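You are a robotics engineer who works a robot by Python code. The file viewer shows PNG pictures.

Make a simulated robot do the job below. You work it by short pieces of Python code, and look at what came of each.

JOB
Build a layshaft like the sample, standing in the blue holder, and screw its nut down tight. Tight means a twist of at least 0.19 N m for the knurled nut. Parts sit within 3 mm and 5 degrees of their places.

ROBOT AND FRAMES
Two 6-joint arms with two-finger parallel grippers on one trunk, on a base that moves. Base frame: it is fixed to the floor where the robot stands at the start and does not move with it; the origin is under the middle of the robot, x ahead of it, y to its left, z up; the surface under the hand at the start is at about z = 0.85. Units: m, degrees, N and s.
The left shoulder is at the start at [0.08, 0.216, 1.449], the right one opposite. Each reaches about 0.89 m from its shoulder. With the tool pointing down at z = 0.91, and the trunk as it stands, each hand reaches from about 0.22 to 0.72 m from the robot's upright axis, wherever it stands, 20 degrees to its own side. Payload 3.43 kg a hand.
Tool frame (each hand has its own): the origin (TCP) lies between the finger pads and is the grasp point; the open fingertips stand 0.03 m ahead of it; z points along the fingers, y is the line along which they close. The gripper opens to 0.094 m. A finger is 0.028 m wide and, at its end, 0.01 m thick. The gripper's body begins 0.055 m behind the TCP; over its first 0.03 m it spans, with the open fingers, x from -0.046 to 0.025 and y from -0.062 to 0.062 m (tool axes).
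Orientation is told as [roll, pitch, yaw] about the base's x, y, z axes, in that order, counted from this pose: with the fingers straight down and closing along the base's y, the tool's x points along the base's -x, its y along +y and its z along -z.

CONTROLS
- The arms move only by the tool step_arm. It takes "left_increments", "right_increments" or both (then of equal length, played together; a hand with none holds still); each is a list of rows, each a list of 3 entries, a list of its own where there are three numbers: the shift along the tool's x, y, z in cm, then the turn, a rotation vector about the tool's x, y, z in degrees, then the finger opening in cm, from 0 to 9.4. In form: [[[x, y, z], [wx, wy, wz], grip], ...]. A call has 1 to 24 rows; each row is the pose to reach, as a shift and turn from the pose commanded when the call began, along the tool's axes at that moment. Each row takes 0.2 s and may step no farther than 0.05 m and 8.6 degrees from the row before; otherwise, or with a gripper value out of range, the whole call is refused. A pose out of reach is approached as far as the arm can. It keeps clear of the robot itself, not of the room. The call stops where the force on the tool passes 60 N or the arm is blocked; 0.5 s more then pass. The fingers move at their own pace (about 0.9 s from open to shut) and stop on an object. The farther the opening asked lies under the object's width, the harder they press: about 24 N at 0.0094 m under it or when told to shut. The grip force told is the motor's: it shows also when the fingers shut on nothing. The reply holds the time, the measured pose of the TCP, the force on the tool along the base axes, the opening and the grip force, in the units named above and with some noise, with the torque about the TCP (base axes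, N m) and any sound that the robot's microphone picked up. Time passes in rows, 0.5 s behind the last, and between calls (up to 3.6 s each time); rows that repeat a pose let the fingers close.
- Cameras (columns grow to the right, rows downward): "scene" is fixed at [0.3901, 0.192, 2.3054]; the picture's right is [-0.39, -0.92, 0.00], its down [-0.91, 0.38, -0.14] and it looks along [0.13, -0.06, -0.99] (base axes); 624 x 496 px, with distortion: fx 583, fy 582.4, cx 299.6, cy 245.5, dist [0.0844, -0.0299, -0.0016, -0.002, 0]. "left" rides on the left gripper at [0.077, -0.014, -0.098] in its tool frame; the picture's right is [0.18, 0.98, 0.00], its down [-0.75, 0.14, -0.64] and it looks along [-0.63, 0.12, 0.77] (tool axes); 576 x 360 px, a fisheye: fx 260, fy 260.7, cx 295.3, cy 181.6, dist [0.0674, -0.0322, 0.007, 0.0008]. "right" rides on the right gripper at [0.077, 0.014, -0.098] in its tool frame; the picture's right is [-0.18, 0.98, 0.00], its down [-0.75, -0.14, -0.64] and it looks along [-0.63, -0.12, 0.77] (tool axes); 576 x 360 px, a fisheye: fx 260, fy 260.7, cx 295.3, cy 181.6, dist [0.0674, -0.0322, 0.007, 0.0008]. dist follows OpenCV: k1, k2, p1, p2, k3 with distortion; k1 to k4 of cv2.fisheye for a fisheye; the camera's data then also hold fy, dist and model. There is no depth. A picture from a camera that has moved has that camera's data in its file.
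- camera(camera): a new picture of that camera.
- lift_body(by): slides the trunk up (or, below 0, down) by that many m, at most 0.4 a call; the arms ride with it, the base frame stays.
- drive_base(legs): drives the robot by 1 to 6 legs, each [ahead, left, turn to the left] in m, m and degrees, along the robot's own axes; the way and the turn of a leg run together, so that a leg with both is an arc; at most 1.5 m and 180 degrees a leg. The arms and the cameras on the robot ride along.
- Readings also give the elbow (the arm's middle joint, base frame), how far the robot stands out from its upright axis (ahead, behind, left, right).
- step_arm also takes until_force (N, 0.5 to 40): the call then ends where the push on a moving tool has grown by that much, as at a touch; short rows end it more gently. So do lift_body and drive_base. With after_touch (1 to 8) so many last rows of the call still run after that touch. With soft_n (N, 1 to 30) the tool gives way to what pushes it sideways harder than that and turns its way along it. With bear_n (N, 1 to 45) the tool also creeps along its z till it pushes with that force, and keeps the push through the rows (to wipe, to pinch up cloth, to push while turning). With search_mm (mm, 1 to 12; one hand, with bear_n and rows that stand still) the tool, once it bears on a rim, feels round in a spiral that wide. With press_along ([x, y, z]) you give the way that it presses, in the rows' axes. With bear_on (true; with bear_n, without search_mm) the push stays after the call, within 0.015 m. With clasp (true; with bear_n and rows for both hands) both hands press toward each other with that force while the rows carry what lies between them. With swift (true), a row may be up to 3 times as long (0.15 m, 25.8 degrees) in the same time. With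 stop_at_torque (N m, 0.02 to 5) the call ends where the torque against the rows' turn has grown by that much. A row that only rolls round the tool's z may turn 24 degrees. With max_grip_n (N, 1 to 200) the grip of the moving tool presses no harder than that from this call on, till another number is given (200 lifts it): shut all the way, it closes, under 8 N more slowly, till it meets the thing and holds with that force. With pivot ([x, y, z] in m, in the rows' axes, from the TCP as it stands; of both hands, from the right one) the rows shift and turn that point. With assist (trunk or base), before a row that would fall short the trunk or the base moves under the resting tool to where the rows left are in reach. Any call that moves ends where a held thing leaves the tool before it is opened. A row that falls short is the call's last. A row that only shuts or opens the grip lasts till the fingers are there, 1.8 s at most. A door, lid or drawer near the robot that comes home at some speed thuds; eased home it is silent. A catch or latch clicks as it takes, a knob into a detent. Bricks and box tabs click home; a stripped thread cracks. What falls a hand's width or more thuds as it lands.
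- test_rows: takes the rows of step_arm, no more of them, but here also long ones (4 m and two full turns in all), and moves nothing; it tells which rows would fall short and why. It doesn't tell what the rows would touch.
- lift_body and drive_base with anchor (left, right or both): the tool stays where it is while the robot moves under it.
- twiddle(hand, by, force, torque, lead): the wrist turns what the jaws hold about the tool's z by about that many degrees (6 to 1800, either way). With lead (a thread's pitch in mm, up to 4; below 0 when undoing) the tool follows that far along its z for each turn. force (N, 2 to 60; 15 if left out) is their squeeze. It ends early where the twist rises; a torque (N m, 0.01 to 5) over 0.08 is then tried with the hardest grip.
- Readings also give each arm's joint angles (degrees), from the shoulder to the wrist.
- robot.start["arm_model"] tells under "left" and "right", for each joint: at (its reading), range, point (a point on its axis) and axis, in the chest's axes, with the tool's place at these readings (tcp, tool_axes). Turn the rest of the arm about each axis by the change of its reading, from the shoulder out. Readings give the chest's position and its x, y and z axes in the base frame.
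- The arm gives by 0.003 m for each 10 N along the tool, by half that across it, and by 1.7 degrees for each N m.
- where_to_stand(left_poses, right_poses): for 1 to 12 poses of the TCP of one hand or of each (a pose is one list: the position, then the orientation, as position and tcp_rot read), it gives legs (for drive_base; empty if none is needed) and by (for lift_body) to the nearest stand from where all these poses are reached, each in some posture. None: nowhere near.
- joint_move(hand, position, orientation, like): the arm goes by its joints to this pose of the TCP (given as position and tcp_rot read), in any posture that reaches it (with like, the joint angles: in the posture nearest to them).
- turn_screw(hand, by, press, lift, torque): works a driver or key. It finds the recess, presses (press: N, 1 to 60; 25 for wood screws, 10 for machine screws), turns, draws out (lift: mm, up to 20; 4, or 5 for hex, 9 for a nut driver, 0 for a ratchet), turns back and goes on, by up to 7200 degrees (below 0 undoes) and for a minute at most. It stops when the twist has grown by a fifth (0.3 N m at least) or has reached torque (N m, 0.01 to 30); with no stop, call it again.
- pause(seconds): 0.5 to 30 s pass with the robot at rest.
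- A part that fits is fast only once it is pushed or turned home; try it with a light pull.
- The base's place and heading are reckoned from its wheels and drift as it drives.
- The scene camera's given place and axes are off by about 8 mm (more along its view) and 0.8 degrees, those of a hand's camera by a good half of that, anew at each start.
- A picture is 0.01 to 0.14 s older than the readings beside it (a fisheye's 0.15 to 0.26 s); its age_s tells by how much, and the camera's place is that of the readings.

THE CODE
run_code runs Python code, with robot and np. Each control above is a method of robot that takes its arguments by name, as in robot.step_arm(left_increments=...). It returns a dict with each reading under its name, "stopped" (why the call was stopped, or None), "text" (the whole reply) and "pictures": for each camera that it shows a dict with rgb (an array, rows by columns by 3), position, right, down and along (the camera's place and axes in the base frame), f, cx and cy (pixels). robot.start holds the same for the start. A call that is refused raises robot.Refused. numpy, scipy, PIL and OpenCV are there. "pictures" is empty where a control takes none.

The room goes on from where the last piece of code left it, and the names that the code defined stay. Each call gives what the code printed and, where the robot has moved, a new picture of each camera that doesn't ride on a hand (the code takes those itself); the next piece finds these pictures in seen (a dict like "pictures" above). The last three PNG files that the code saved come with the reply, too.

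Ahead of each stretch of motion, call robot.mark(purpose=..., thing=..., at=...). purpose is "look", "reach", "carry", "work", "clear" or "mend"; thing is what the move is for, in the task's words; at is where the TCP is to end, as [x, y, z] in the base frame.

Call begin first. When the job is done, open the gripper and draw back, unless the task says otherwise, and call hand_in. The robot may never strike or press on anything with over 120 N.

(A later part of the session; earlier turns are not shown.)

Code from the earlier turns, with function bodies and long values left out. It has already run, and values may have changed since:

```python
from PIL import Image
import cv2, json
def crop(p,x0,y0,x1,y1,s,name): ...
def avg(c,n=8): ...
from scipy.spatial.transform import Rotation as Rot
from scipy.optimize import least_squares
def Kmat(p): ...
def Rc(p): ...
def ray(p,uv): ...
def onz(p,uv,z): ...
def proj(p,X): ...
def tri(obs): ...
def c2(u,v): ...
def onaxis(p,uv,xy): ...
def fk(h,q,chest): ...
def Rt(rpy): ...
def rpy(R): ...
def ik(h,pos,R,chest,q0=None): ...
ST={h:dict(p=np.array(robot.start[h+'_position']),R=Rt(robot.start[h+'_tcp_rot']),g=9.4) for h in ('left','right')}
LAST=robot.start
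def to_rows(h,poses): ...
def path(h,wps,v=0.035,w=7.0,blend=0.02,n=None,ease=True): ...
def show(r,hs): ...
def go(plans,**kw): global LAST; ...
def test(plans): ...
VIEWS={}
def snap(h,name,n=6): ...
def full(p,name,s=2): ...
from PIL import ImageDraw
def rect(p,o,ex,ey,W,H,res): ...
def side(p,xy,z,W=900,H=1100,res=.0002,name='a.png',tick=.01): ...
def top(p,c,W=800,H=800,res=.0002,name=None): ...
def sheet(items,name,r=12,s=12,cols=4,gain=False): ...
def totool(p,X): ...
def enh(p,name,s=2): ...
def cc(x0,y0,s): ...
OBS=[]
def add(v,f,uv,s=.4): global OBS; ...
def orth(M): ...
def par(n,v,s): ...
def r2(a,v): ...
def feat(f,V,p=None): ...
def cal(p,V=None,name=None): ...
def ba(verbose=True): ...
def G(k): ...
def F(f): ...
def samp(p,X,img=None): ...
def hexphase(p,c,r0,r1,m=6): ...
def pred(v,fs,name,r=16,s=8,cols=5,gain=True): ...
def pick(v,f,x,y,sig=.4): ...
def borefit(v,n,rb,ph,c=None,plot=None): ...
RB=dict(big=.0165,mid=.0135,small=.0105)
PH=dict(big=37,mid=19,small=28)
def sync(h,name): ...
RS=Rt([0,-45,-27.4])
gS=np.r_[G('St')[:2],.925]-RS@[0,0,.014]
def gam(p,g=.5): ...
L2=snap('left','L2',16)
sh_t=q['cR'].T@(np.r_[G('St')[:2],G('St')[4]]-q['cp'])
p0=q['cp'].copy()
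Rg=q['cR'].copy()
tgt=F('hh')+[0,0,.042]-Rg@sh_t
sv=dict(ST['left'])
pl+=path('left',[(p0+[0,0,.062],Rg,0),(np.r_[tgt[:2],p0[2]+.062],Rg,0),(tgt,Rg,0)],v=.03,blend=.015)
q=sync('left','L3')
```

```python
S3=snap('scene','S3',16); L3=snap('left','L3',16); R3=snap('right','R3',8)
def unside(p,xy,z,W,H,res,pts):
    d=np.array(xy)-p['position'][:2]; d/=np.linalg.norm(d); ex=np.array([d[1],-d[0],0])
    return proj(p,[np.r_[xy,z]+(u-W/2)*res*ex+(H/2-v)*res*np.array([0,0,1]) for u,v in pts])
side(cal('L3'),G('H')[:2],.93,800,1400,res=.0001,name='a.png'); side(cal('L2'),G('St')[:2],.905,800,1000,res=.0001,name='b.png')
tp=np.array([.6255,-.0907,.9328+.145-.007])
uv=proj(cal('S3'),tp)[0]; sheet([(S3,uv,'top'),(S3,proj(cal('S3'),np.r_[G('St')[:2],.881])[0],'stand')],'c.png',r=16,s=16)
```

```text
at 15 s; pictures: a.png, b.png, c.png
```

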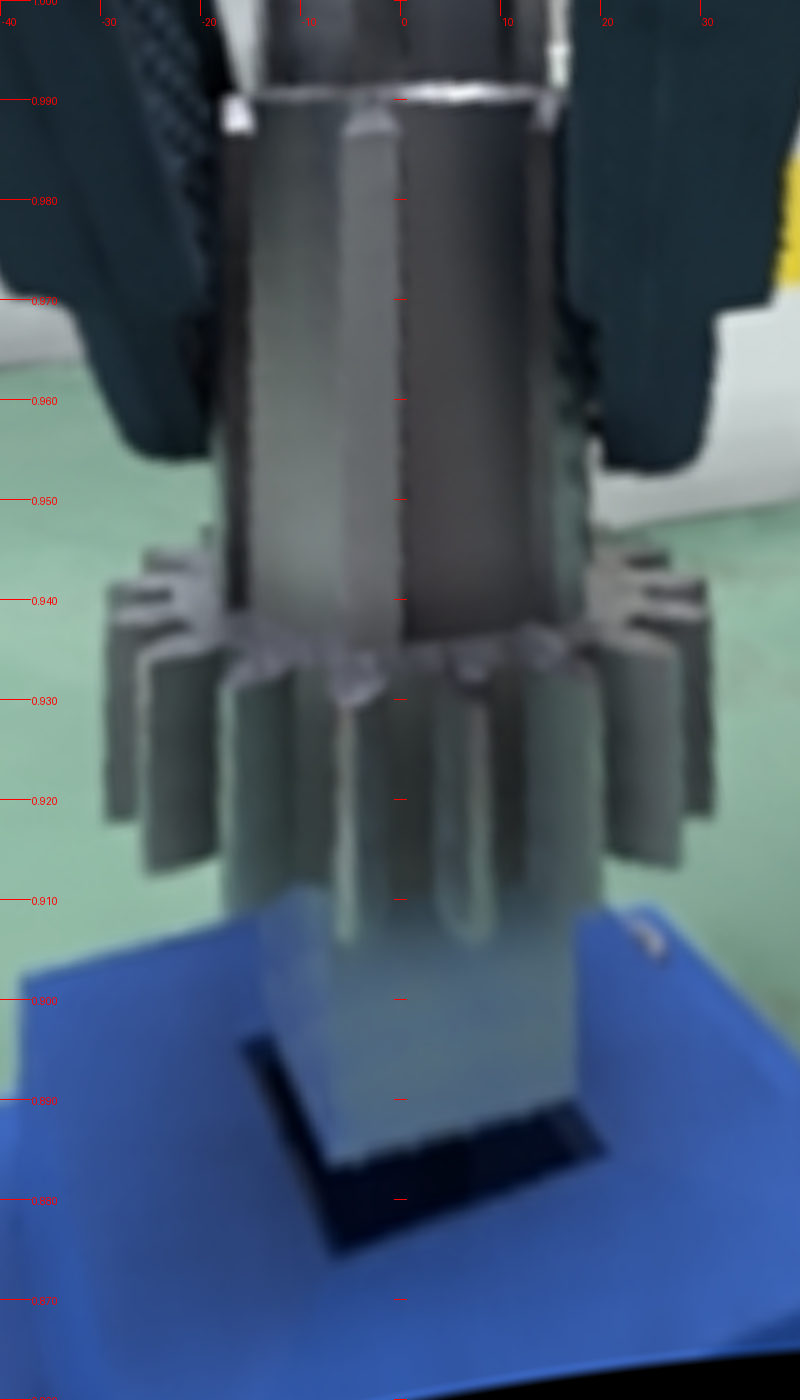

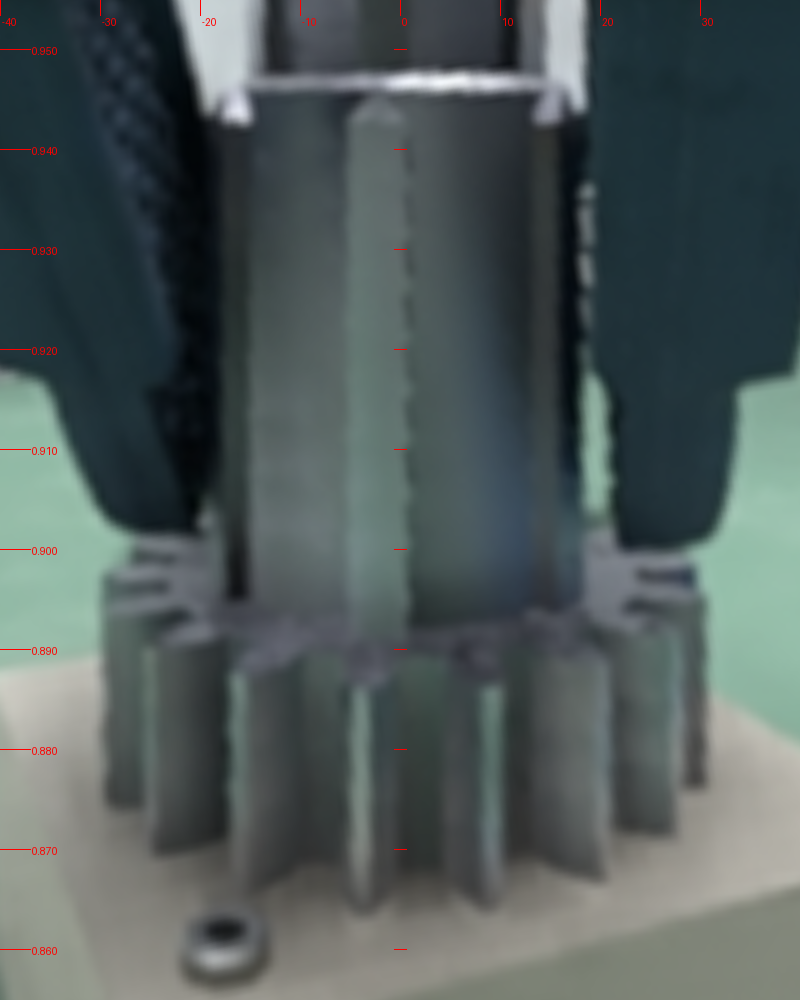

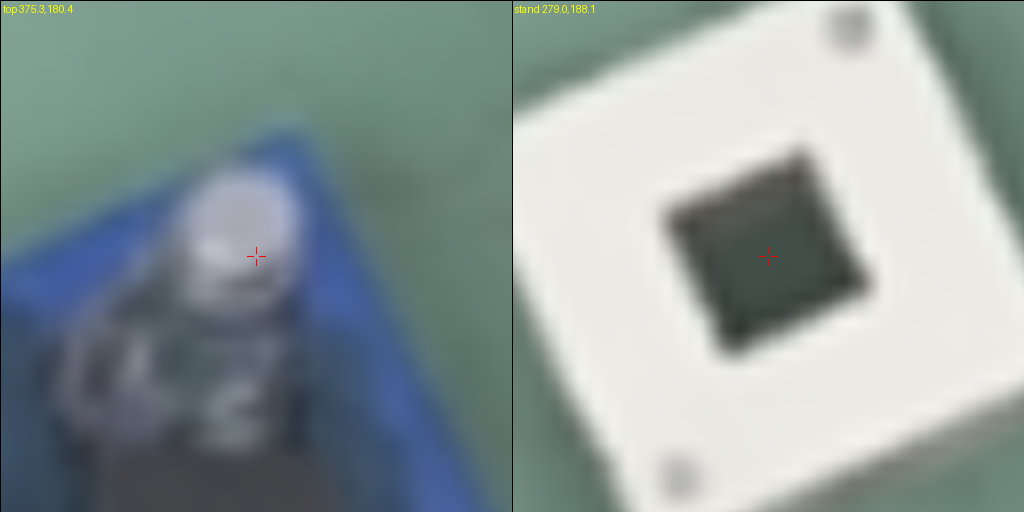

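```python
u2=lambda pts:unside(cal('L2'),G('St')[:2],.905,800,1000,.0001,pts)
u3=lambda pts:unside(cal('L3'),G('H')[:2],.93,800,1400,.0001,pts)
d2={('b',-3):(106,807),('b',-2):(155,855),('b',0):(364,913),('b',1):(493,909),('b',2):(603,882),('b',3):(673,838),('b',4):(706,787),('t',0):(360,686),('t',1):(493,684),('t',-1):(240,668),('t',-2):(153,645),('n',0):(378,124),('m',-3):(236,122),('m',3):(548,122)}
d3={('b',-3):(106,824),('b',-2):(147,877),('b',0):(346,943),('b',1):(482,942),('b',3):(679,868),('b',4):(714,818),('t',0):(346,707),('t',1):(479,702),('t',-1):(228,688),('t',-2):(145,660),('n',0):(371,133),('m',-3):(238,132),('m',3):(544,128),('f',135):(330,1168),('f',225):(578,1097)}
o2=u2(list(d2.values())); o3=u3(list(d3.values())); otop=uv+(np.array([241,218])-256)/16
hc=u3([(335,1259),(611,1154),(238,1040)]); bc=u3([(22,976),(652,903)])
add('L3','hb_pp',bc[0]); add('L3','hb_pm',bc[1],.6)
for n in('small','mid'): add('L3',n,borefit('L3',n,RB[n],PH[n])[0],.3)
add('L3','hs_pp',c2(801,76),.6)
ba(False); print(G('H'),G('hb'),G('v_L3'),G('St'))
print('hole corners',onz(cal('L3'),hc,G('hb')[1])-F('hh'))
def shp(k,g):
    t,i=k; a=np.radians(150+20*i)
    if t=='f': a=np.radians(i); return [g[5]*2**.5*np.cos(a),g[5]*2**.5*np.sin(a),-g[6]]
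    r,z={'b':(g[0],0),'t':(g[0],g[1]),'n':(g[2],g[3]),'m':(g[4],g[3])}[t]
    return [r*np.cos(a),r*np.sin(a),z]
def f(x):
    g=x[:7]; A=np.r_[G('St')[:2],G('St')[4]]+x[7:10]; RA=Rot.from_rotvec([0,0,x[10]]); B=x[11:14]; RB_=Rot.from_rotvec(x[14:17])
    return np.r_[(proj(cal('L2'),A+RA.apply([shp(k,g) for k in d2]))-o2).ravel()/.4,(proj(cal('L3'),B+RB_.apply([shp(k,g) for k in d3]))-o3).ravel()/.4,(proj(cal('S3'),B+RB_.apply([0,0,G('shz')[0]-G('St')[4]]))-otop).ravel()/.15,x[7:10]/.0005,(g[5]-.012)/.001]
s=least_squares(f,np.r_[.03,.016,.0185,.062,.0175,.012,.025,0,0,0,.045,.625,-.09,.926,0,0,.045],x_scale=.001)
sd=np.sqrt(np.diag(np.linalg.inv(s.jac.T@s.jac))); x=s.x
print('geom',x[:7]*1e3,'\nstand',x[7:10]*1e3,np.degrees(x[10]),'\nheld',x[11:14],np.degrees(x[14:17]),'+-',sd[11:14]*1e3,np.degrees(sd[14:17]),'rms',np.sqrt((s.fun**2).mean()))
SHB=x[11:14]; SHR=Rot.from_rotvec(x[14:17]).as_matrix(); SHG=x[:7]
print('foot',SHB+SHR@[0,0,-x[6]],'hole',F('hh'),np.degrees(G('H')[2]))
```

```text
L3 small centre [0.6204 0.0483 0.8773] phase 27.98 r 10.03 R 11.89 w 4.44
L3 mid centre [ 0.6021 -0.3999  0.8784] phase 18.15 r 13.12 R 15.14 w 4.55
rms 2.4566958315493306 cost 119.96795851390887 [('L0', 'hb_pm', [0.5, -1.5]), ('L3', 'hb_pm', [16.0, 10.9])]
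[ 0.624  -0.0903  0.0464] [0.0338 0.8903] [ 0.0003  0.0011  0.0003  0.0003 -0.0002 -0.0002] [0.7349 0.095  0.0433 0.036  0.8807]
hole corners [[-0.0142  0.0133  0.    ]
 [-0.0129 -0.0147  0.    ]
 [ 0.0142  0.0148  0.    ]]
geom [29.5034 18.0103 18.4609 62.4725 17.0493 11.9425 26.1999] 
stand [ 0.0802  0.1463 -0.2396] 2.7330195593152324 
held [ 0.622  -0.0887  0.9247] [ 1.0169  3.7191 -0.2768] +- [0.5102 0.2247 0.2274] [0.1232 0.2188 0.2877] rms 0.6426456264579803
foot [ 0.6203 -0.0882  0.8986] hole [ 0.624  -0.0903  0.8903] 2.6575778329890034
at 15 s; pictures: none, as the robot has not moved
```

```python
OBS=[o for o in OBS if (o[0],o[1])!=('L3','hb_pm')]
ba(False); s=least_squares(f,x,x_scale=.001); x=s.x
SHB=x[11:14]; SHR=Rot.from_rotvec(x[14:17]).as_matrix(); SHG=x[:7]
print('foot',SHB+SHR@[0,0,-x[6]],'hole',F('hh'),np.degrees(G('H')[2]),np.degrees(x[14:17]),G('v_L3'))
print('hole corners',onz(cal('L3'),hc,G('hb')[1])-F('hh'))
q=cal('L3'); ST['left']['p']=q['cp'].copy(); ST['left']['R']=q['cR'].copy()
sh_t=q['cR'].T@(SHB-q['cp']); sh_R=q['cR'].T@SHR
def Rz(d): return Rot.from_euler('z',d,degrees=True).as_matrix()
Rn=Rz(2.7)@sh_R.T; print(rpy(Rn))
at=lambda dz:F('hh')+[0,0,dz]-Rn@sh_t
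pl=path('left',[(at(.0262+.0025),Rn,0)],n=3)
go({'left':pl})
q=sync('left','L4'); S4=snap('scene','S4',12)
side(q,G('H')[:2],.93,800,1400,res=.0001,name='a.png')
B=q['cp']+q['cR']@sh_t; RR=q['cR']@sh_R; print('foot now',B+RR@[0,0,-.0262],np.degrees(Rot.from_matrix(RR).as_rotvec()))
sheet([(S4,proj(cal('S4'),B+RR@[0,0,.145])[0],'top')],'c.png',r=16,s=16)
```

```text
rms 0.5502597477261912 cost 36.77420639992111 [('L0', 'hb_pm', [0.5, -1.4])]
foot [ 0.6201 -0.0884  0.8985] hole [ 0.624  -0.0903  0.8905] 2.6941190703620044 [ 0.9979  3.758  -0.2615] [ 0.0002  0.0009  0.0003  0.0006 -0.0001 -0.0001]
hole corners [[-0.0145  0.0131  0.    ]
 [-0.0133 -0.0149  0.    ]
 [ 0.0139  0.0146  0.    ]]
[  0.8253 -48.5631 -25.0386]
stopped: None | clock 16.5 | chest [0.0017, 0.0002, 1.4501]
left p [0.6147, -0.0858, 0.9787] rot [1.1, -48.4, -25.3] F [0.2, -0.4, -11.6] T [0.06, 0.14, 0.05] open 0.0366 grip 23.6 q [-31.3, 16.6, 0.0, 80.7, -7.4, -49.3, 8.8]
left joints allow a turn about the tool's z of : [180.0, -160.0]
L4 cmd [ 0.6152 -0.086   0.9777] read [ 0.6147 -0.0858  0.9787] cam [ 0.6141 -0.0866  0.9786] [  1.19 -48.37 -25.41]
foot now [ 0.6228 -0.0903  0.8938] [0.3009 0.0617 2.6035]
at 17 s; pictures: scene, a.png, c.png
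```

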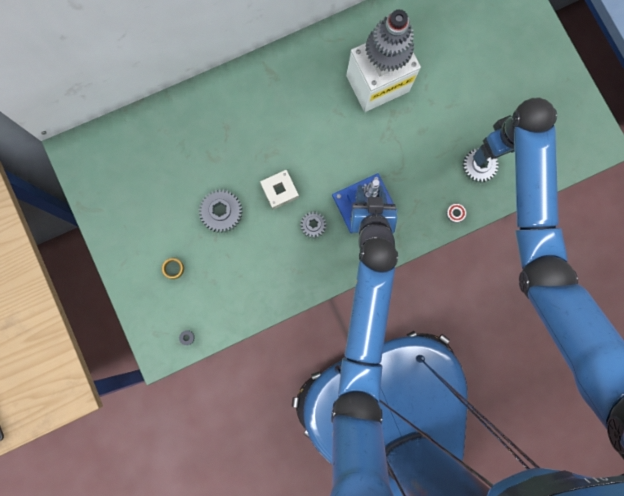

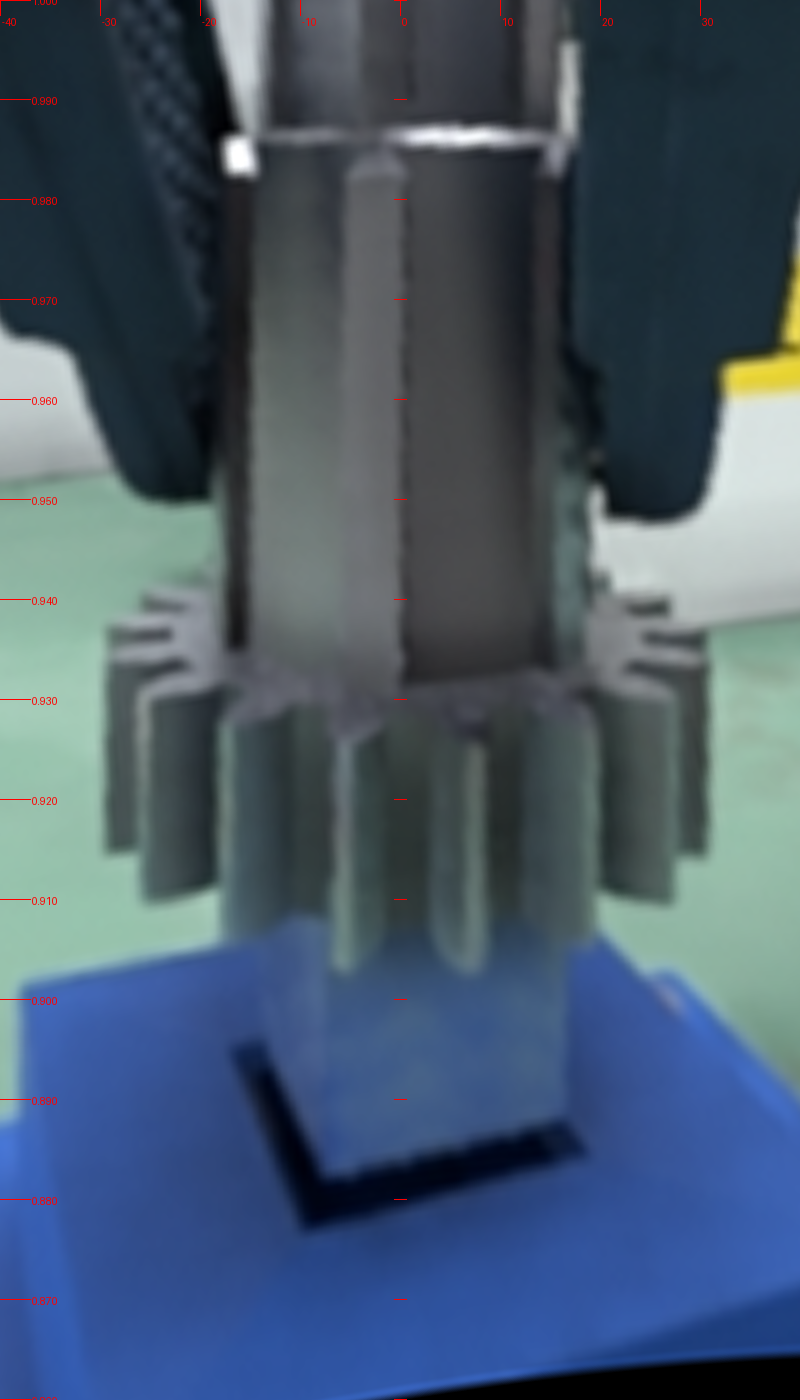

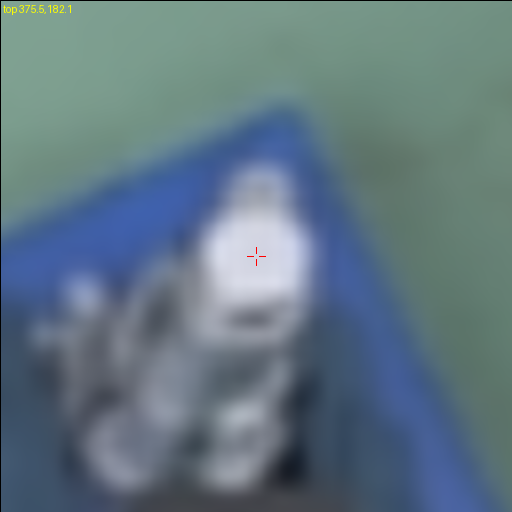

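```python
q=cal('L4')
hc4=onz(q,unside(q,G('H')[:2],.93,800,1400,.0001,[(303,1231),(590,1155),(229,1046)]),G('hb')[1]); hcen=(hc4[1]+hc4[2])/2
print(hc4-F('hh'),hcen)
d=hcen-(B+RR@[0,0,-.0262]); d[2]=0; print(d)
p0=q['cp'].copy(); Rg=q['cR'].copy()
pl=[(p0+d*min(1,z/.003)-[0,0,z],Rg,0) for z in (.002,.005,.009,.014,.019,.024,.027,.029,.031,.033)]
r=go({'left':pl},until_force=10)
q=sync('left','L5'); side(q,G('H')[:2],.92,900,900,res=.00013,name='a.png')
print('pinion underside',q['cp']+q['cR']@sh_t)
```

```text
[[-0.0145  0.0135  0.    ]
 [-0.0135 -0.0144  0.    ]
 [ 0.013   0.0148  0.    ]] [ 0.6237 -0.0901  0.8905]
[0.001  0.0003 0.    ]
(state from readings)
stopped: None | clock 18.8 | chest [0.0016, -0.0007, 1.4481]
left p [0.6148, -0.0835, 0.9486] rot [0.5, -49.0, -24.9] F [-0.1, -3.2, -7.1] T [-0.23, 0.03, 0.02] open 0.0366 grip 23.4 q [-31.0, 16.7, 0.0, 74.8, -7.5, -42.9, 9.6]
left joints allow a turn about the tool's z of : [180.0, -160.0]
L5 cmd [ 0.6148 -0.0835  0.9486] read [ 0.6148 -0.0835  0.9486] cam [ 0.615  -0.0865  0.949 ] [  0.56 -49.05 -25.01]
pinion underside [ 0.6242 -0.0911  0.8906]
at 19 s; pictures: scene, a.png
```

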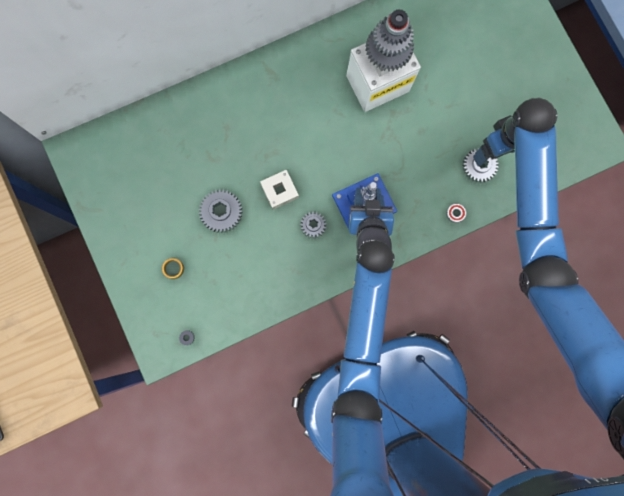

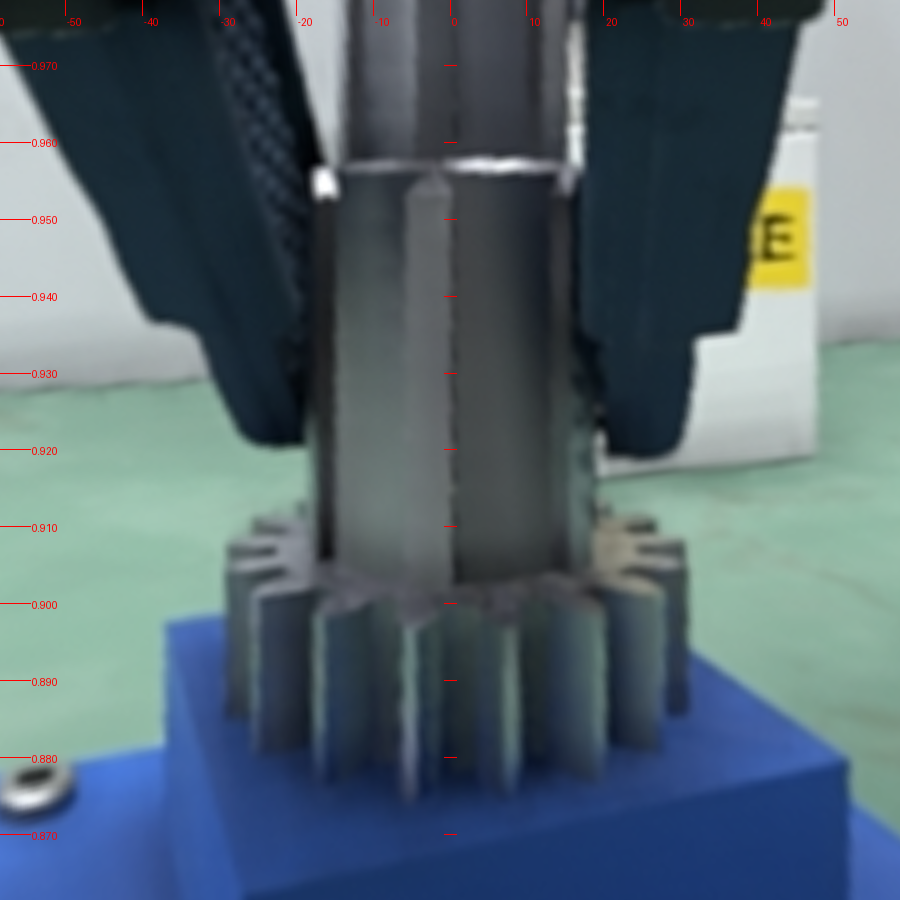

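```python
q=cal('L5'); p0=q['cp'].copy(); Rg=q['cR'].copy()
RBG=Rt([0,-45,-15]); cor=np.array([.0135,0,.030])
gB=np.r_[G('big'),.8680]-RBG@cor
fw=np.array([np.cos(np.radians(-25)),np.sin(np.radians(-25)),0])
back=p0-.066*fw+[0,0,.025]
robot.mark(purpose='clear',thing='shaft',at=back.tolist())
ST['left']['g']=7.0
pl=[(p0,Rg,7.0)]+path('left',[(back,Rg,7.0)],v=.03)
go({'left':pl})
q=sync('left','L6'); S6=snap('scene','S6',16)
pl=path('left',[(gB+[-.012,0,.03],RBG,7.2)])
test({'left':pl})
robot.mark(purpose='reach',thing='big gear',at=gB.tolist())
go({'left':pl})
q=sync('left','L7'); S7=snap('scene','S7',16); full(q,'a.png')
side(cal('L6'),G('H')[:2],.955,700,1200,res=.00015,name='b.png')
Image.fromarray(np.hstack([np.array(top(cal('S7'),np.r_[G('H')[:2],z],600,600,.00014)) for z in(.9085,1.0355)]+[np.array(top(q,F('big'),600,600,.0002))])).save('c.png')
```

```text
stopped: None | clock 22.3 | chest [-0.0005, -0.0004, 1.4495]
left p [0.5557, -0.0563, 0.9725] rot [1.0, -48.5, -25.4] F [-0.6, -0.6, -0.2] T [-0.03, 0.04, 0.0] open 0.0698 grip 0.1 q [-32.1, 6.2, 0.0, 93.1, -7.9, -51.2, 9.5]
left joints allow a turn about the tool's z of : [180.0, -160.0]
L6 cmd [ 0.5552 -0.0586  0.974 ] read [ 0.5557 -0.0563  0.9725] cam [ 0.5557 -0.0582  0.9718] [  1.08 -48.61 -25.21]
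12 rows: every row is in reach
stopped: None | clock 25.2 | chest [-0.0004, -0.0002, 1.4495]
left p [0.7194, 0.2552, 0.9268] rot [-0.2, -45.1, -15.0] F [0.4, 0.0, -0.2] T [0.03, -0.03, -0.03] open 0.0727 grip 0.0 q [8.9, 26.0, 0.0, 58.5, 24.4, -44.6, -35.3]
left joints allow a turn about the tool's z of : [130.0, -200.0]
L7 cmd [0.7191 0.2548 0.9288] read [0.7194 0.2552 0.9268] cam [0.7193 0.2542 0.9269] [ -0.12 -45.15 -15.13]
at 25 s; pictures: scene, a.png, b.png, c.png
```

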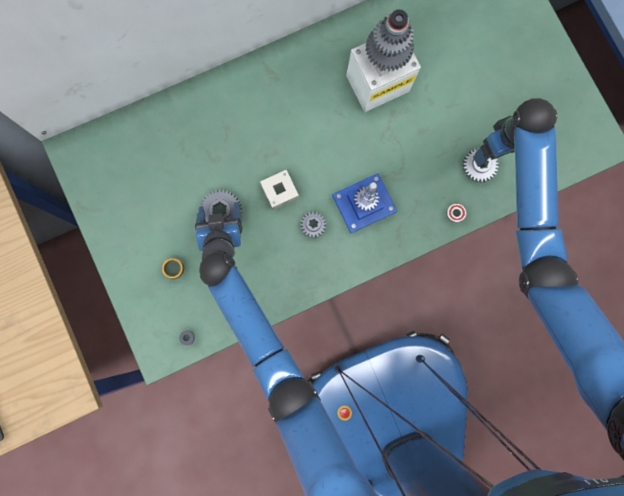

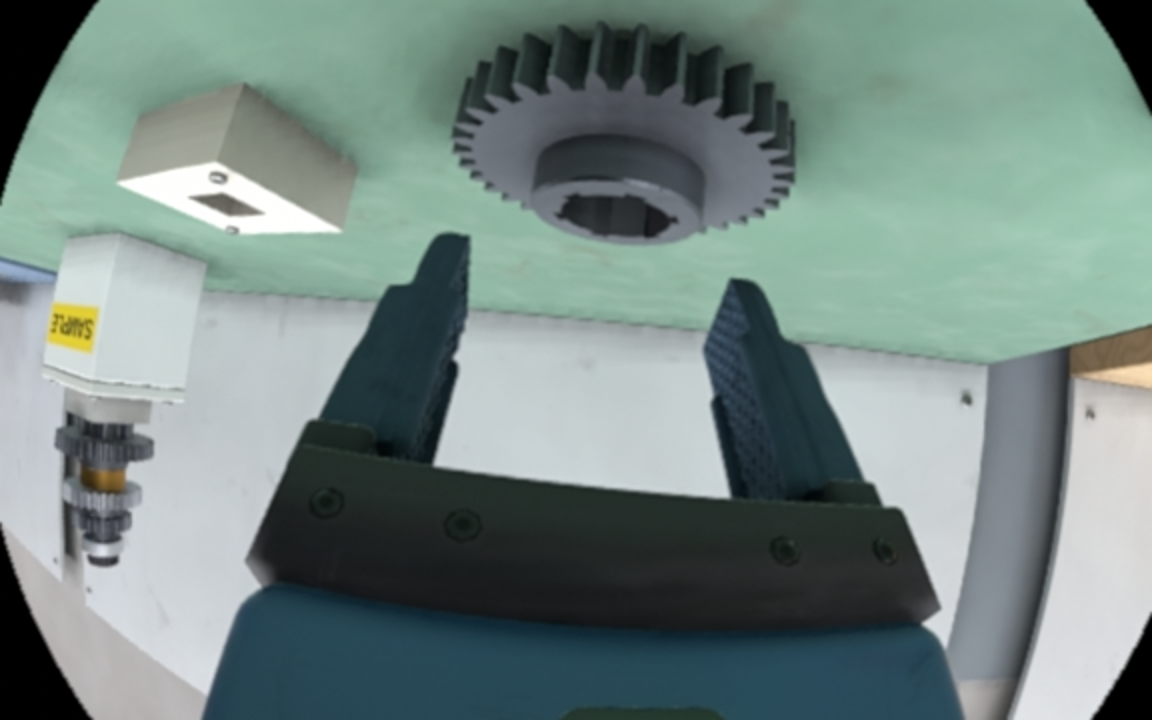

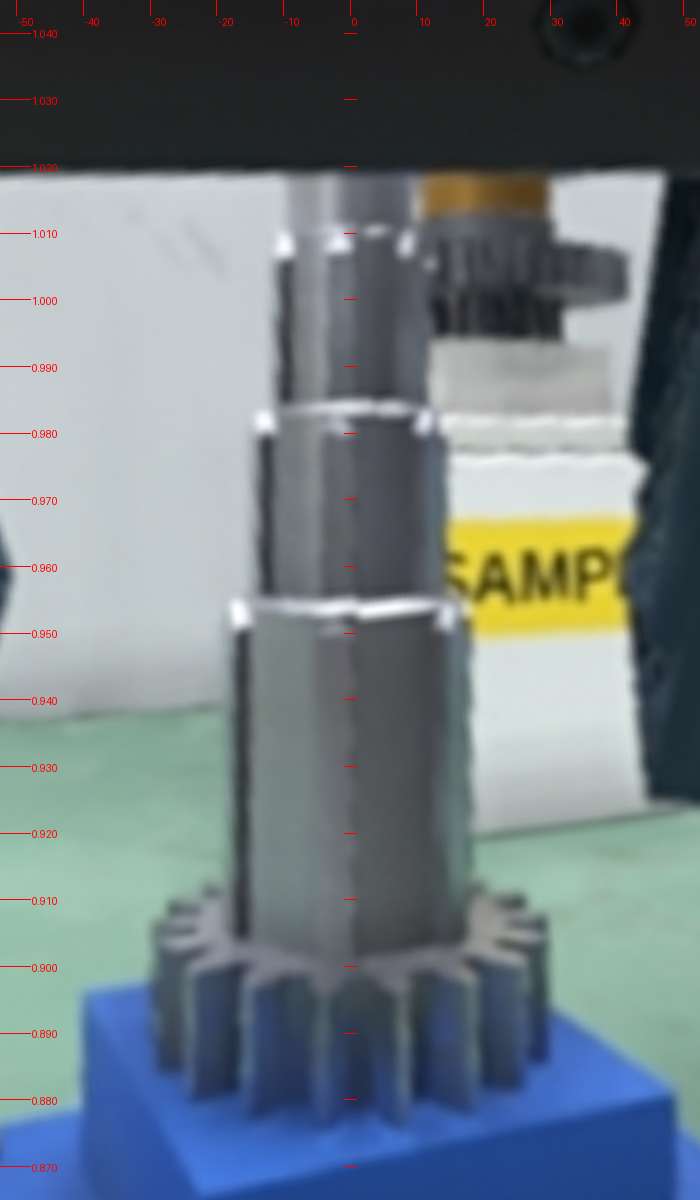

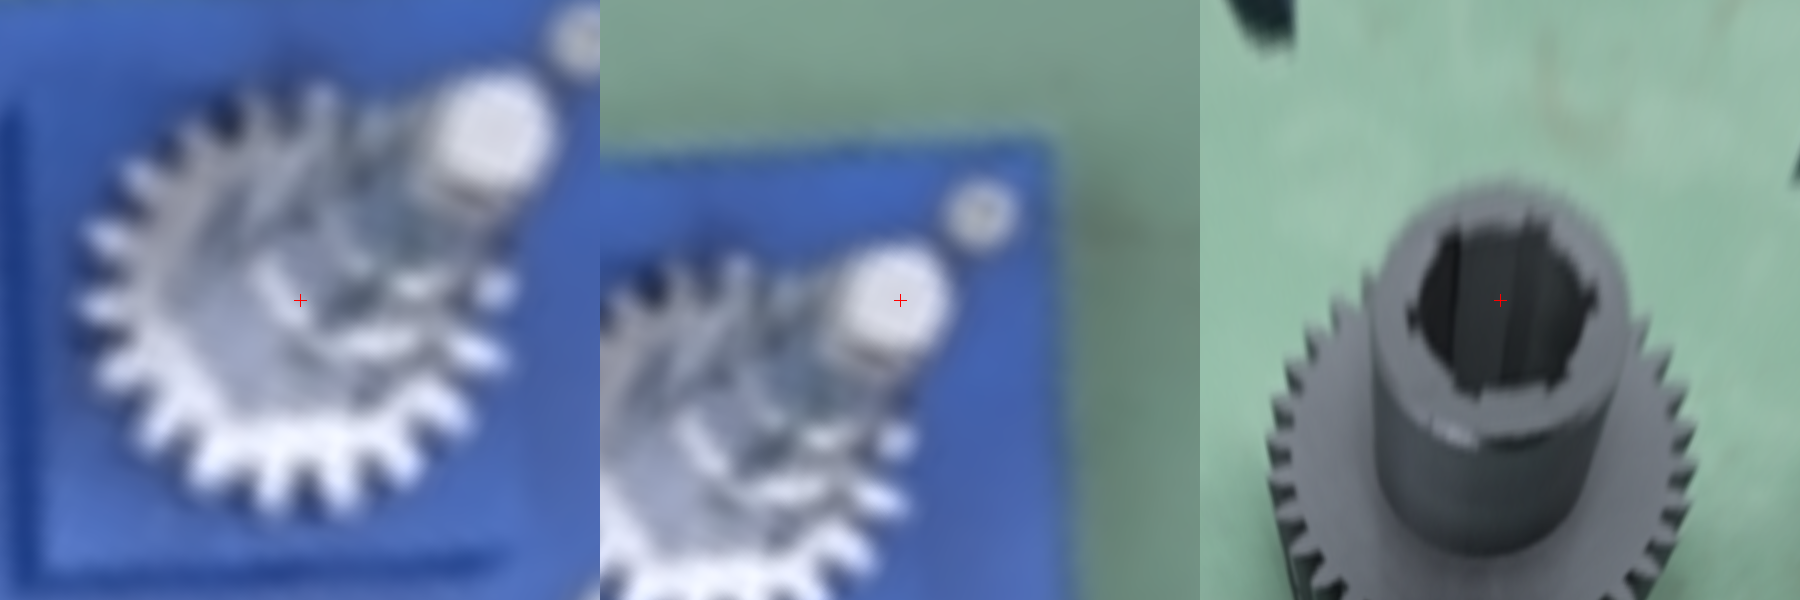

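```python
def toothphase(p,c,r0,r1,m,a0=0,a1=360,img=None):
    th=np.radians(np.arange(a0,a1,.5)); rr=np.linspace(r0,r1,12)
    X=np.array(c)+np.stack([rr[:,None]*np.cos(th),rr[:,None]*np.sin(th),0*rr[:,None]*th],-1)
    g=samp(p,X,img).mean(0); w=np.hanning(len(th)) if a1-a0<360 else np.ones(len(th)); g=g-np.average(g,weights=w); z=np.average(g*np.exp(1j*m*th),weights=w)
    return round(float(np.degrees(np.angle(z))/m%(360/m)),2),round(float(abs(z)),1)
pc=np.r_[G('H')[:2],.9085]
for a0 in (20,60,100,140,180,200): print(a0,toothphase(cal('S7'),pc,.025,.028,18,a0,a0+100))
print('L6',toothphase(cal('L6'),pc,.025,.028,18,60,260))
for m in range(32,40): print(m,toothphase(cal('S6'),np.r_[G('big'),.868],.050,.054,m),end='; ')
print()
def overlay(p,curves,box,s,name,col=(255,0,0)):
    x0,y0,x1,y1=box; im=Image.fromarray(p['rgb']).crop(box).resize(((x1-x0)*s,(y1-y0)*s),Image.BICUBIC); d=ImageDraw.Draw(im)
    for X in curves:
        for u,v in proj(p,X):
            u=(u-x0+.5)*s-.5; v=(v-y0+.5)*s-.5; d.ellipse([u-1,v-1,u+1,v+1],fill=col)
    if name: im.save(name)
    return im
def circ(c,r,n=72,ph=0,R=np.eye(3)):
    a=np.radians(ph+np.arange(n)*360/n); return np.array(c)+np.c_[r*np.cos(a),r*np.sin(a),0*a]@R.T
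uv,ph,C=borefit('L7','big',.017,37)
c=G('big'); overlay(gam(cal('L7'),.7),[circ(np.r_[c,.8803],.027),circ(np.r_[c,.868],.027),circ(np.r_[c,.868],.055,36,37.1),circ(np.r_[c,.85],.055,36,37.1)],(215,0,410,130),7,'a.png')
side(cal('L7'),G('S')[:2],1.09,700,1000,name='b.png')
```

```text
20 (11.88, 20.8)
60 (11.47, 25.4)
100 (11.7, 26.5)
140 (12.17, 29.2)
180 (13.05, 27.3)
200 (13.51, 24.3)
L6 (12.35, 3.3)
32 (5.55, 0.7); 33 (6.83, 3.9); 34 (1.62, 11.1); 35 (7.85, 1.8); 36 (7.76, 2.0); 37 (1.62, 0.8); 38 (5.67, 0.5); 39 (8.69, 0.4); 
L7 big centre [0.7408 0.2514 0.8802] phase 36.69 r 16.73 R 19.00 w 5.47
at 25 s; pictures: a.png, b.png
```

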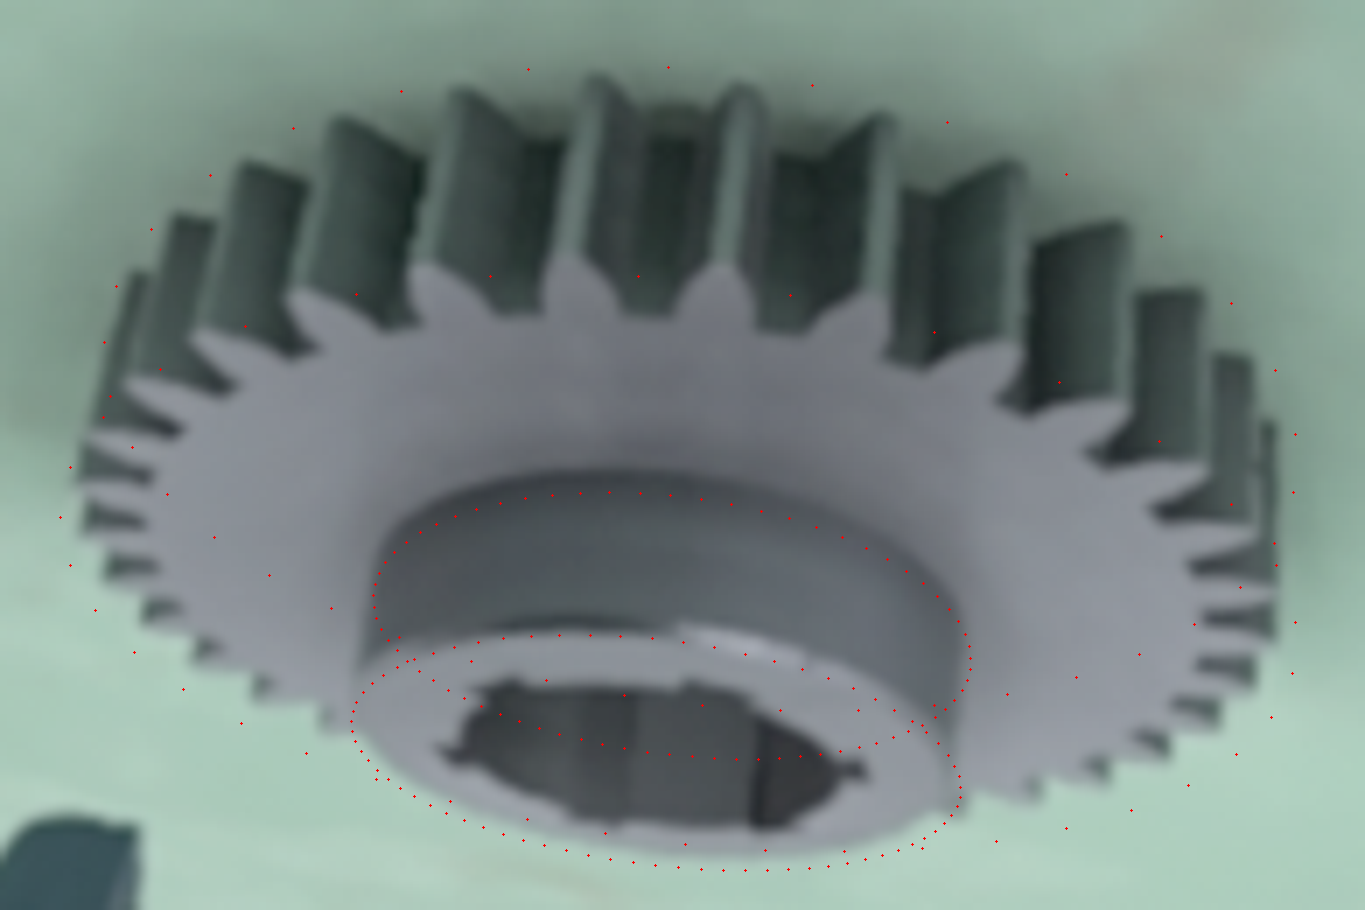

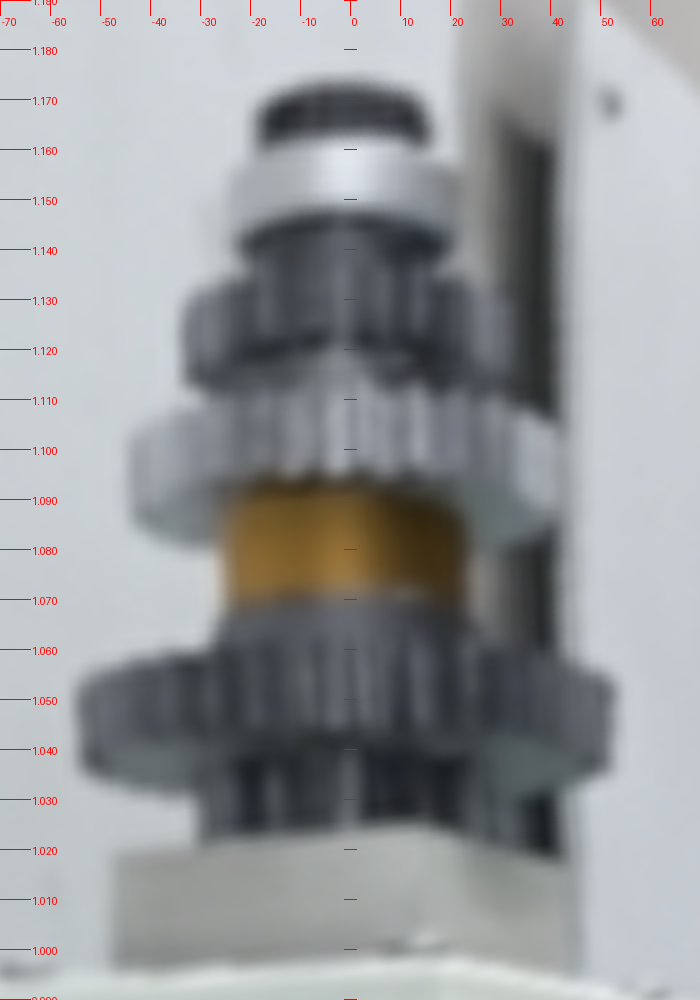

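```python
def gearfit(p,tops,bots,N,rt,c0,ph0,th0=.016,tilt=False,extra=None):
    """tops/bots: pixel lists of tooth tips; c0: centre of the upper face"""
    def idx(uvs,z):
        X=proj(p,circ(np.array(c0)+[0,0,z],rt,N,ph0)); return [int(np.argmin(np.linalg.norm(X-u,axis=1))) for u in uvs]
    it,ib=idx(tops,0),idx(bots,-th0)
    def f(x):
        R=Rot.from_rotvec([x[5],x[6],0]).as_matrix()
        e=[(proj(p,circ(x[:3],rt,N,x[3],R)[it])-tops).ravel()/.3]
        if len(bots): e.append((proj(p,circ(x[:3]-R[:,2]*x[4],rt,N,x[3],R)[ib])-bots).ravel()/.3)
        if extra: e.append(extra(x[:3],R,x[3]))
        return np.r_[np.concatenate(e),x[5:7]/(.1 if tilt else 1e-4),(x[4]-th0)/.001]
    s=least_squares(f,np.r_[c0,ph0,th0,0,0],x_scale=[.001]*3+[1,.001,.01,.01]); sd=np.sqrt(np.diag(np.linalg.inv(s.jac.T@s.jac)))
    print('face centre',s.x[:3],'+-',sd[:3],'tooth phase %.2f thick %.1f'%(s.x[3],s.x[4]*1e3),'tilt',np.degrees(s.x[5:7]).round(2),'+-',np.degrees(sd[5:7]).round(2),'rms %.2f'%np.sqrt((s.fun**2).mean()),it,ib); return s.x
a=cc(215,0,7)
tops=np.array([a(*u) for u in [(88,433),(126,380),(191,331),(291,288),(418,262),(568,254),(726,264),(878,294),(1013,341),(1123,400),(1200,466),(1252,530)]])
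bots=np.array([a(*u) for u in [(135,270),(178,214),(244,161),(338,117),(459,88),(596,75),(742,84),(884,112),(1013,159),(1120,220),(1198,288),(1250,355)]])
xb=gearfit(cal('L7'),tops,bots,34,.054,np.r_[G('big'),.866],1.6)
gearfit(cal('L7'),tops,bots,34,.054,np.r_[G('big'),.866],1.6,tilt=True)
assert np.linalg.norm(xb[:3]-np.r_[G('big'),.866])<.003
gB=np.r_[xb[:2],xb[2]+.0008]-RBG@cor
pl=path('left',[(gB,RBG,6.6)],v=.012)
r=go({'left':pl},until_force=5)
q=sync('left','L8'); print('corner',q['cp']+q['cR']@cor)
full(q,'a.png')
```

```text
face centre [0.7427 0.2512 0.8653] +- [0.0001 0.0001 0.0001] tooth phase 1.84 thick 16.0 tilt [-0.  0.] +- [0.01 0.01] rms 1.30 [22, 21, 20, 19, 18, 17, 16, 15, 14, 13, 12, 11] [22, 21, 20, 19, 18, 17, 16, 15, 14, 13, 12, 11]
face centre [0.7427 0.2511 0.8653] +- [0.0001 0.0001 0.0002] tooth phase 1.77 thick 15.9 tilt [-0.08  0.1 ] +- [0.1  0.25] rms 1.30 [22, 21, 20, 19, 18, 17, 16, 15, 14, 13, 12, 11] [22, 21, 20, 19, 18, 17, 16, 15, 14, 13, 12, 11]
stopped: None | clock 26.9 | chest [-0.0001, -0.0003, 1.4495]
left p [0.7308, 0.2538, 0.8983] rot [-0.1, -45.1, -15.0] F [-0.4, 0.6, -0.6] T [0.01, -0.02, -0.03] open 0.0668 grip 0.0 q [8.5, 31.0, 0.0, 44.8, 28.6, -36.7, -40.8]
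left joints allow a turn about the tool's z of : [130.0, -210.0]
L8 cmd [0.7314 0.2542 0.8969] read [0.7308 0.2538 0.8983] cam [0.7313 0.2522 0.8991] [ -0.25 -45.12 -15.05]
corner [0.7426 0.249  0.8684]
at 27 s; pictures: scene, a.png
```

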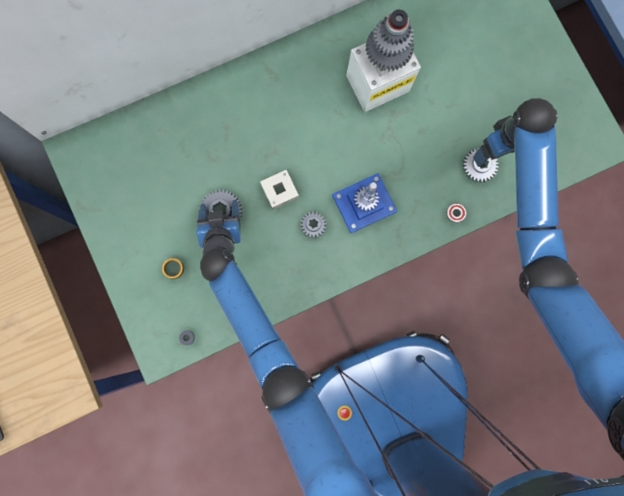

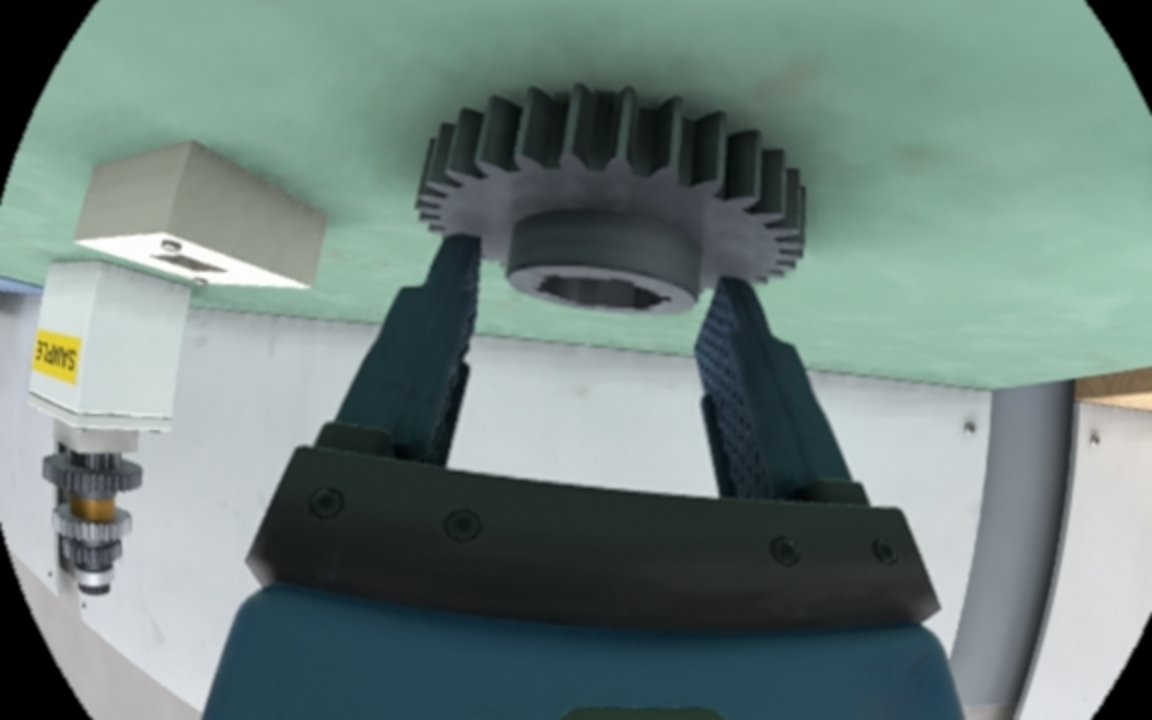

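```python
GE=dict(big=dict(N=34,th=.016,hub=.027,hh=.014,rb=.017,rs=.0195,w=.006),mid=dict(N=27,th=.016,hub=.023,hh=.012,rb=.0135,rs=.0157,w=.0055),small=dict(N=20,th=.016,hub=.019,hh=.012,rb=.0105,rs=.0123,w=.005))
def outline(N,ph,m=.003):
    rp=m*N/2; pts=[]
    prof=[(rp-1.25*m,.95*m),(rp-.5*m,.90*m),(rp,.76*m),(rp+.5*m,.56*m),(rp+m,.30*m)]
    for k in range(N):
        a=np.radians(ph)+2*np.pi*k/N
        pts+=[(r,a-w/r) for r,w in prof]+[(r,a+w/r) for r,w in prof[::-1]]
    pts=np.array(pts); return np.c_[pts[:,0]*np.cos(pts[:,1]),pts[:,0]*np.sin(pts[:,1])]
def ring2(r,n=60): return circ([0,0,0],r,n)[:,:2]
def bore2(g,ph):
    pts=[]
    for k in range(6):
        a=np.radians(ph+60*k); e=np.arcsin(g['w']/2/g['rb'])
        pts+=[r2(a,[g['rs'],-g['w']/2]),r2(a,[g['rs'],g['w']/2])]+[r2(a+t,[g['rb'],0]) for t in np.linspace(e,np.pi/3-e,6)]
    return np.array(pts)
def gear_layers(n,tph,bph):
    g=GE[n]; return [(outline(g['N'],tph),-g['th'],0),(ring2(g['hub']),0,g['hh']),(bore2(g,bph),None,g['hh'])]
def handmask(p,box):
    x0,y0,x1,y1=box; m=np.zeros((y1-y0,x1-x0),np.uint8)
    if 'cp' not in p: return m==0
    bs=[([-.0145,.0145],[s*(p['open']/2+a),s*(p['open']/2+b)],z) for s in(1,-1) for a,b,z in[(0,.013,[.008,.031]),(-.005,.02,[-.012,.009]),(-.005,.02,[-.03,-.012]),(-.005,.024,[-.055,-.03])]]
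    bs+=[([-.02,.025],[y,y+.02],[-.085,-.055]) for y in np.arange(-.07,.06,.02)]
    for xs,ys,zs in bs:
        X=np.array([[x,y,z] for x in xs for y in ys for z in zs])@p['cR'].T+p['cp']
        cv2.fillConvexPoly(m,cv2.convexHull((proj(p,X)-[x0,y0]).round().astype(np.int32)),1)
    return cv2.dilate(m,np.ones((3,3),np.uint8))==0
def render(p,layers,c,R,box,ss=4):
    x0,y0,x1,y1=box; lab=np.zeros(((y1-y0)*ss,(x1-x0)*ss),np.uint8); k=0
    pr=lambda P,z:np.round(((proj(p,c+np.c_[P,np.full(len(P),z)]@R.T)-[x0,y0]+.5)*ss-.5)*16).astype(np.int32)
    for P,zb,zt in layers:
        T=pr(P,zt)
        if zb is not None:
            k+=1; Bt=pr(P,zb)
            for i in range(len(P)): cv2.fillConvexPoly(lab,np.array([T[i-1],T[i],Bt[i],Bt[i-1]]),k,shift=4)
        k+=1; cv2.fillPoly(lab,[T],k,shift=4)
    return lab,k
def posefit(v,layers,c0,R0=np.eye(3),free=(0,1,2,3,4,5),name=None,blur=.8,s=5,iters=8,keep=None):
    p=cal(v); c=np.array(c0,float); R=np.array(R0)
    uv=np.vstack([proj(p,c+np.c_[P,np.full(len(P),z)]@R.T) for P,zb,zt in layers for z in (zb,zt) if z is not None])
    H,W=p['rgb'].shape[:2]; box=(max(0,int(uv[:,0].min())-12),max(0,int(uv[:,1].min())-12),min(W,int(uv[:,0].max())+12),min(H,int(uv[:,1].max())+12))
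    x0,y0,x1,y1=box; I=np.sqrt(p['rgb'][y0:y1,x0:x1].astype(np.float32))*16; hm=handmask(p,box)
    yy,xx=np.mgrid[-1:1:(y1-y0)*1j,-1:1:(x1-x0)*1j]
    if keep is not None: hm&=keep[y0:y1,x0:x1]
    def masks(c,R):
        lab,k=render(p,layers,c,R,box,8)
        return [cv2.GaussianBlur(cv2.resize((lab==j).astype(np.float32),(x1-x0,y1-y0),interpolation=cv2.INTER_AREA),(0,0),bl) for j in range(k+1)]
    st=np.array([.0002]*3+[.004]*3)
    mv=lambda d:(c+d[:3],Rot.from_rotvec(d[3:]).as_matrix()@R)
    for it in range(iters):
        ex=1.5 if it<3 else 0; bl=np.hypot(blur,ex); Ib=cv2.GaussianBlur(I,(0,0),ex) if ex else I
        M=masks(c,R); band=(cv2.dilate((np.max(M,0)<.9).astype(np.uint8),np.ones((5,5),np.uint8))>0)&hm
        col=[]
        for m in M:
            w=(m**4)*hm+1e-7; col.append(cv2.GaussianBlur(Ib*w[...,None].astype(np.float32),(0,0),7)/cv2.GaussianBlur(w.astype(np.float32),(0,0),7)[...,None])
        syn=lambda M:sum(m[...,None]*k for m,k in zip(M,col))[band].ravel()
        e=Ib[band].ravel()-syn(M); J=[]
        for i in free:
            d=np.zeros(6); d[i]=st[i]; J.append((syn(masks(*mv(d)))-syn(masks(*mv(-d))))/2)
        J=np.array(J).T; w=1/np.sqrt(1+(e/15)**2); dx=np.linalg.lstsq(J*w[:,None],e*w,rcond=None)[0]
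        d=np.zeros(6); d[list(free)]=dx*st[list(free)]*1.2; c,R=mv(d)
    print(v,'centre',c,'rotvec',np.degrees(Rot.from_matrix(R).as_rotvec()).round(2),'rms %.1f last step %.2f mm'%(e.std(),np.linalg.norm(d[:3])*1e3))
    if name:
        lab,_=render(p,layers,c,R,box,s); im=np.array(Image.fromarray(gam(p,.7)['rgb']).crop(box).resize(lab.shape[::-1],Image.BICUBIC))
        ed=(lab!=np.roll(lab,1,0))|(lab!=np.roll(lab,1,1)); ed&=cv2.resize(hm.astype(np.uint8),lab.shape[::-1],interpolation=cv2.INTER_NEAREST)>0; im[ed]=[255,0,0]; Image.fromarray(im).save(name)
    return c,R
LB=gear_layers('big',1.8,37.1)
posefit('L7',LB,xb[:3],name='a.png')
cB,RB8=posefit('L8',LB,xb[:3],free=(0,1,2,5),name='b.png')
posefit('L8',LB,cB)
q=cal('L8'); print('gear face centre - corner',cB-(q['cp']+q['cR']@cor))
```

```text
L7 centre [0.7424 0.2512 0.8654] rotvec [-0.    0.39 -0.08] rms 10.0 last step 0.03 mm
L8 centre [0.7427 0.2495 0.8653] rotvec [ 0.    0.   -0.08] rms 10.6 last step 0.02 mm
L8 centre [0.7426 0.2495 0.8651] rotvec [-0.15  0.44 -0.24] rms 10.4 last step 0.01 mm
gear face centre - corner [ 0.0002  0.0005 -0.0031]
at 27 s; pictures: a.png, b.png
```

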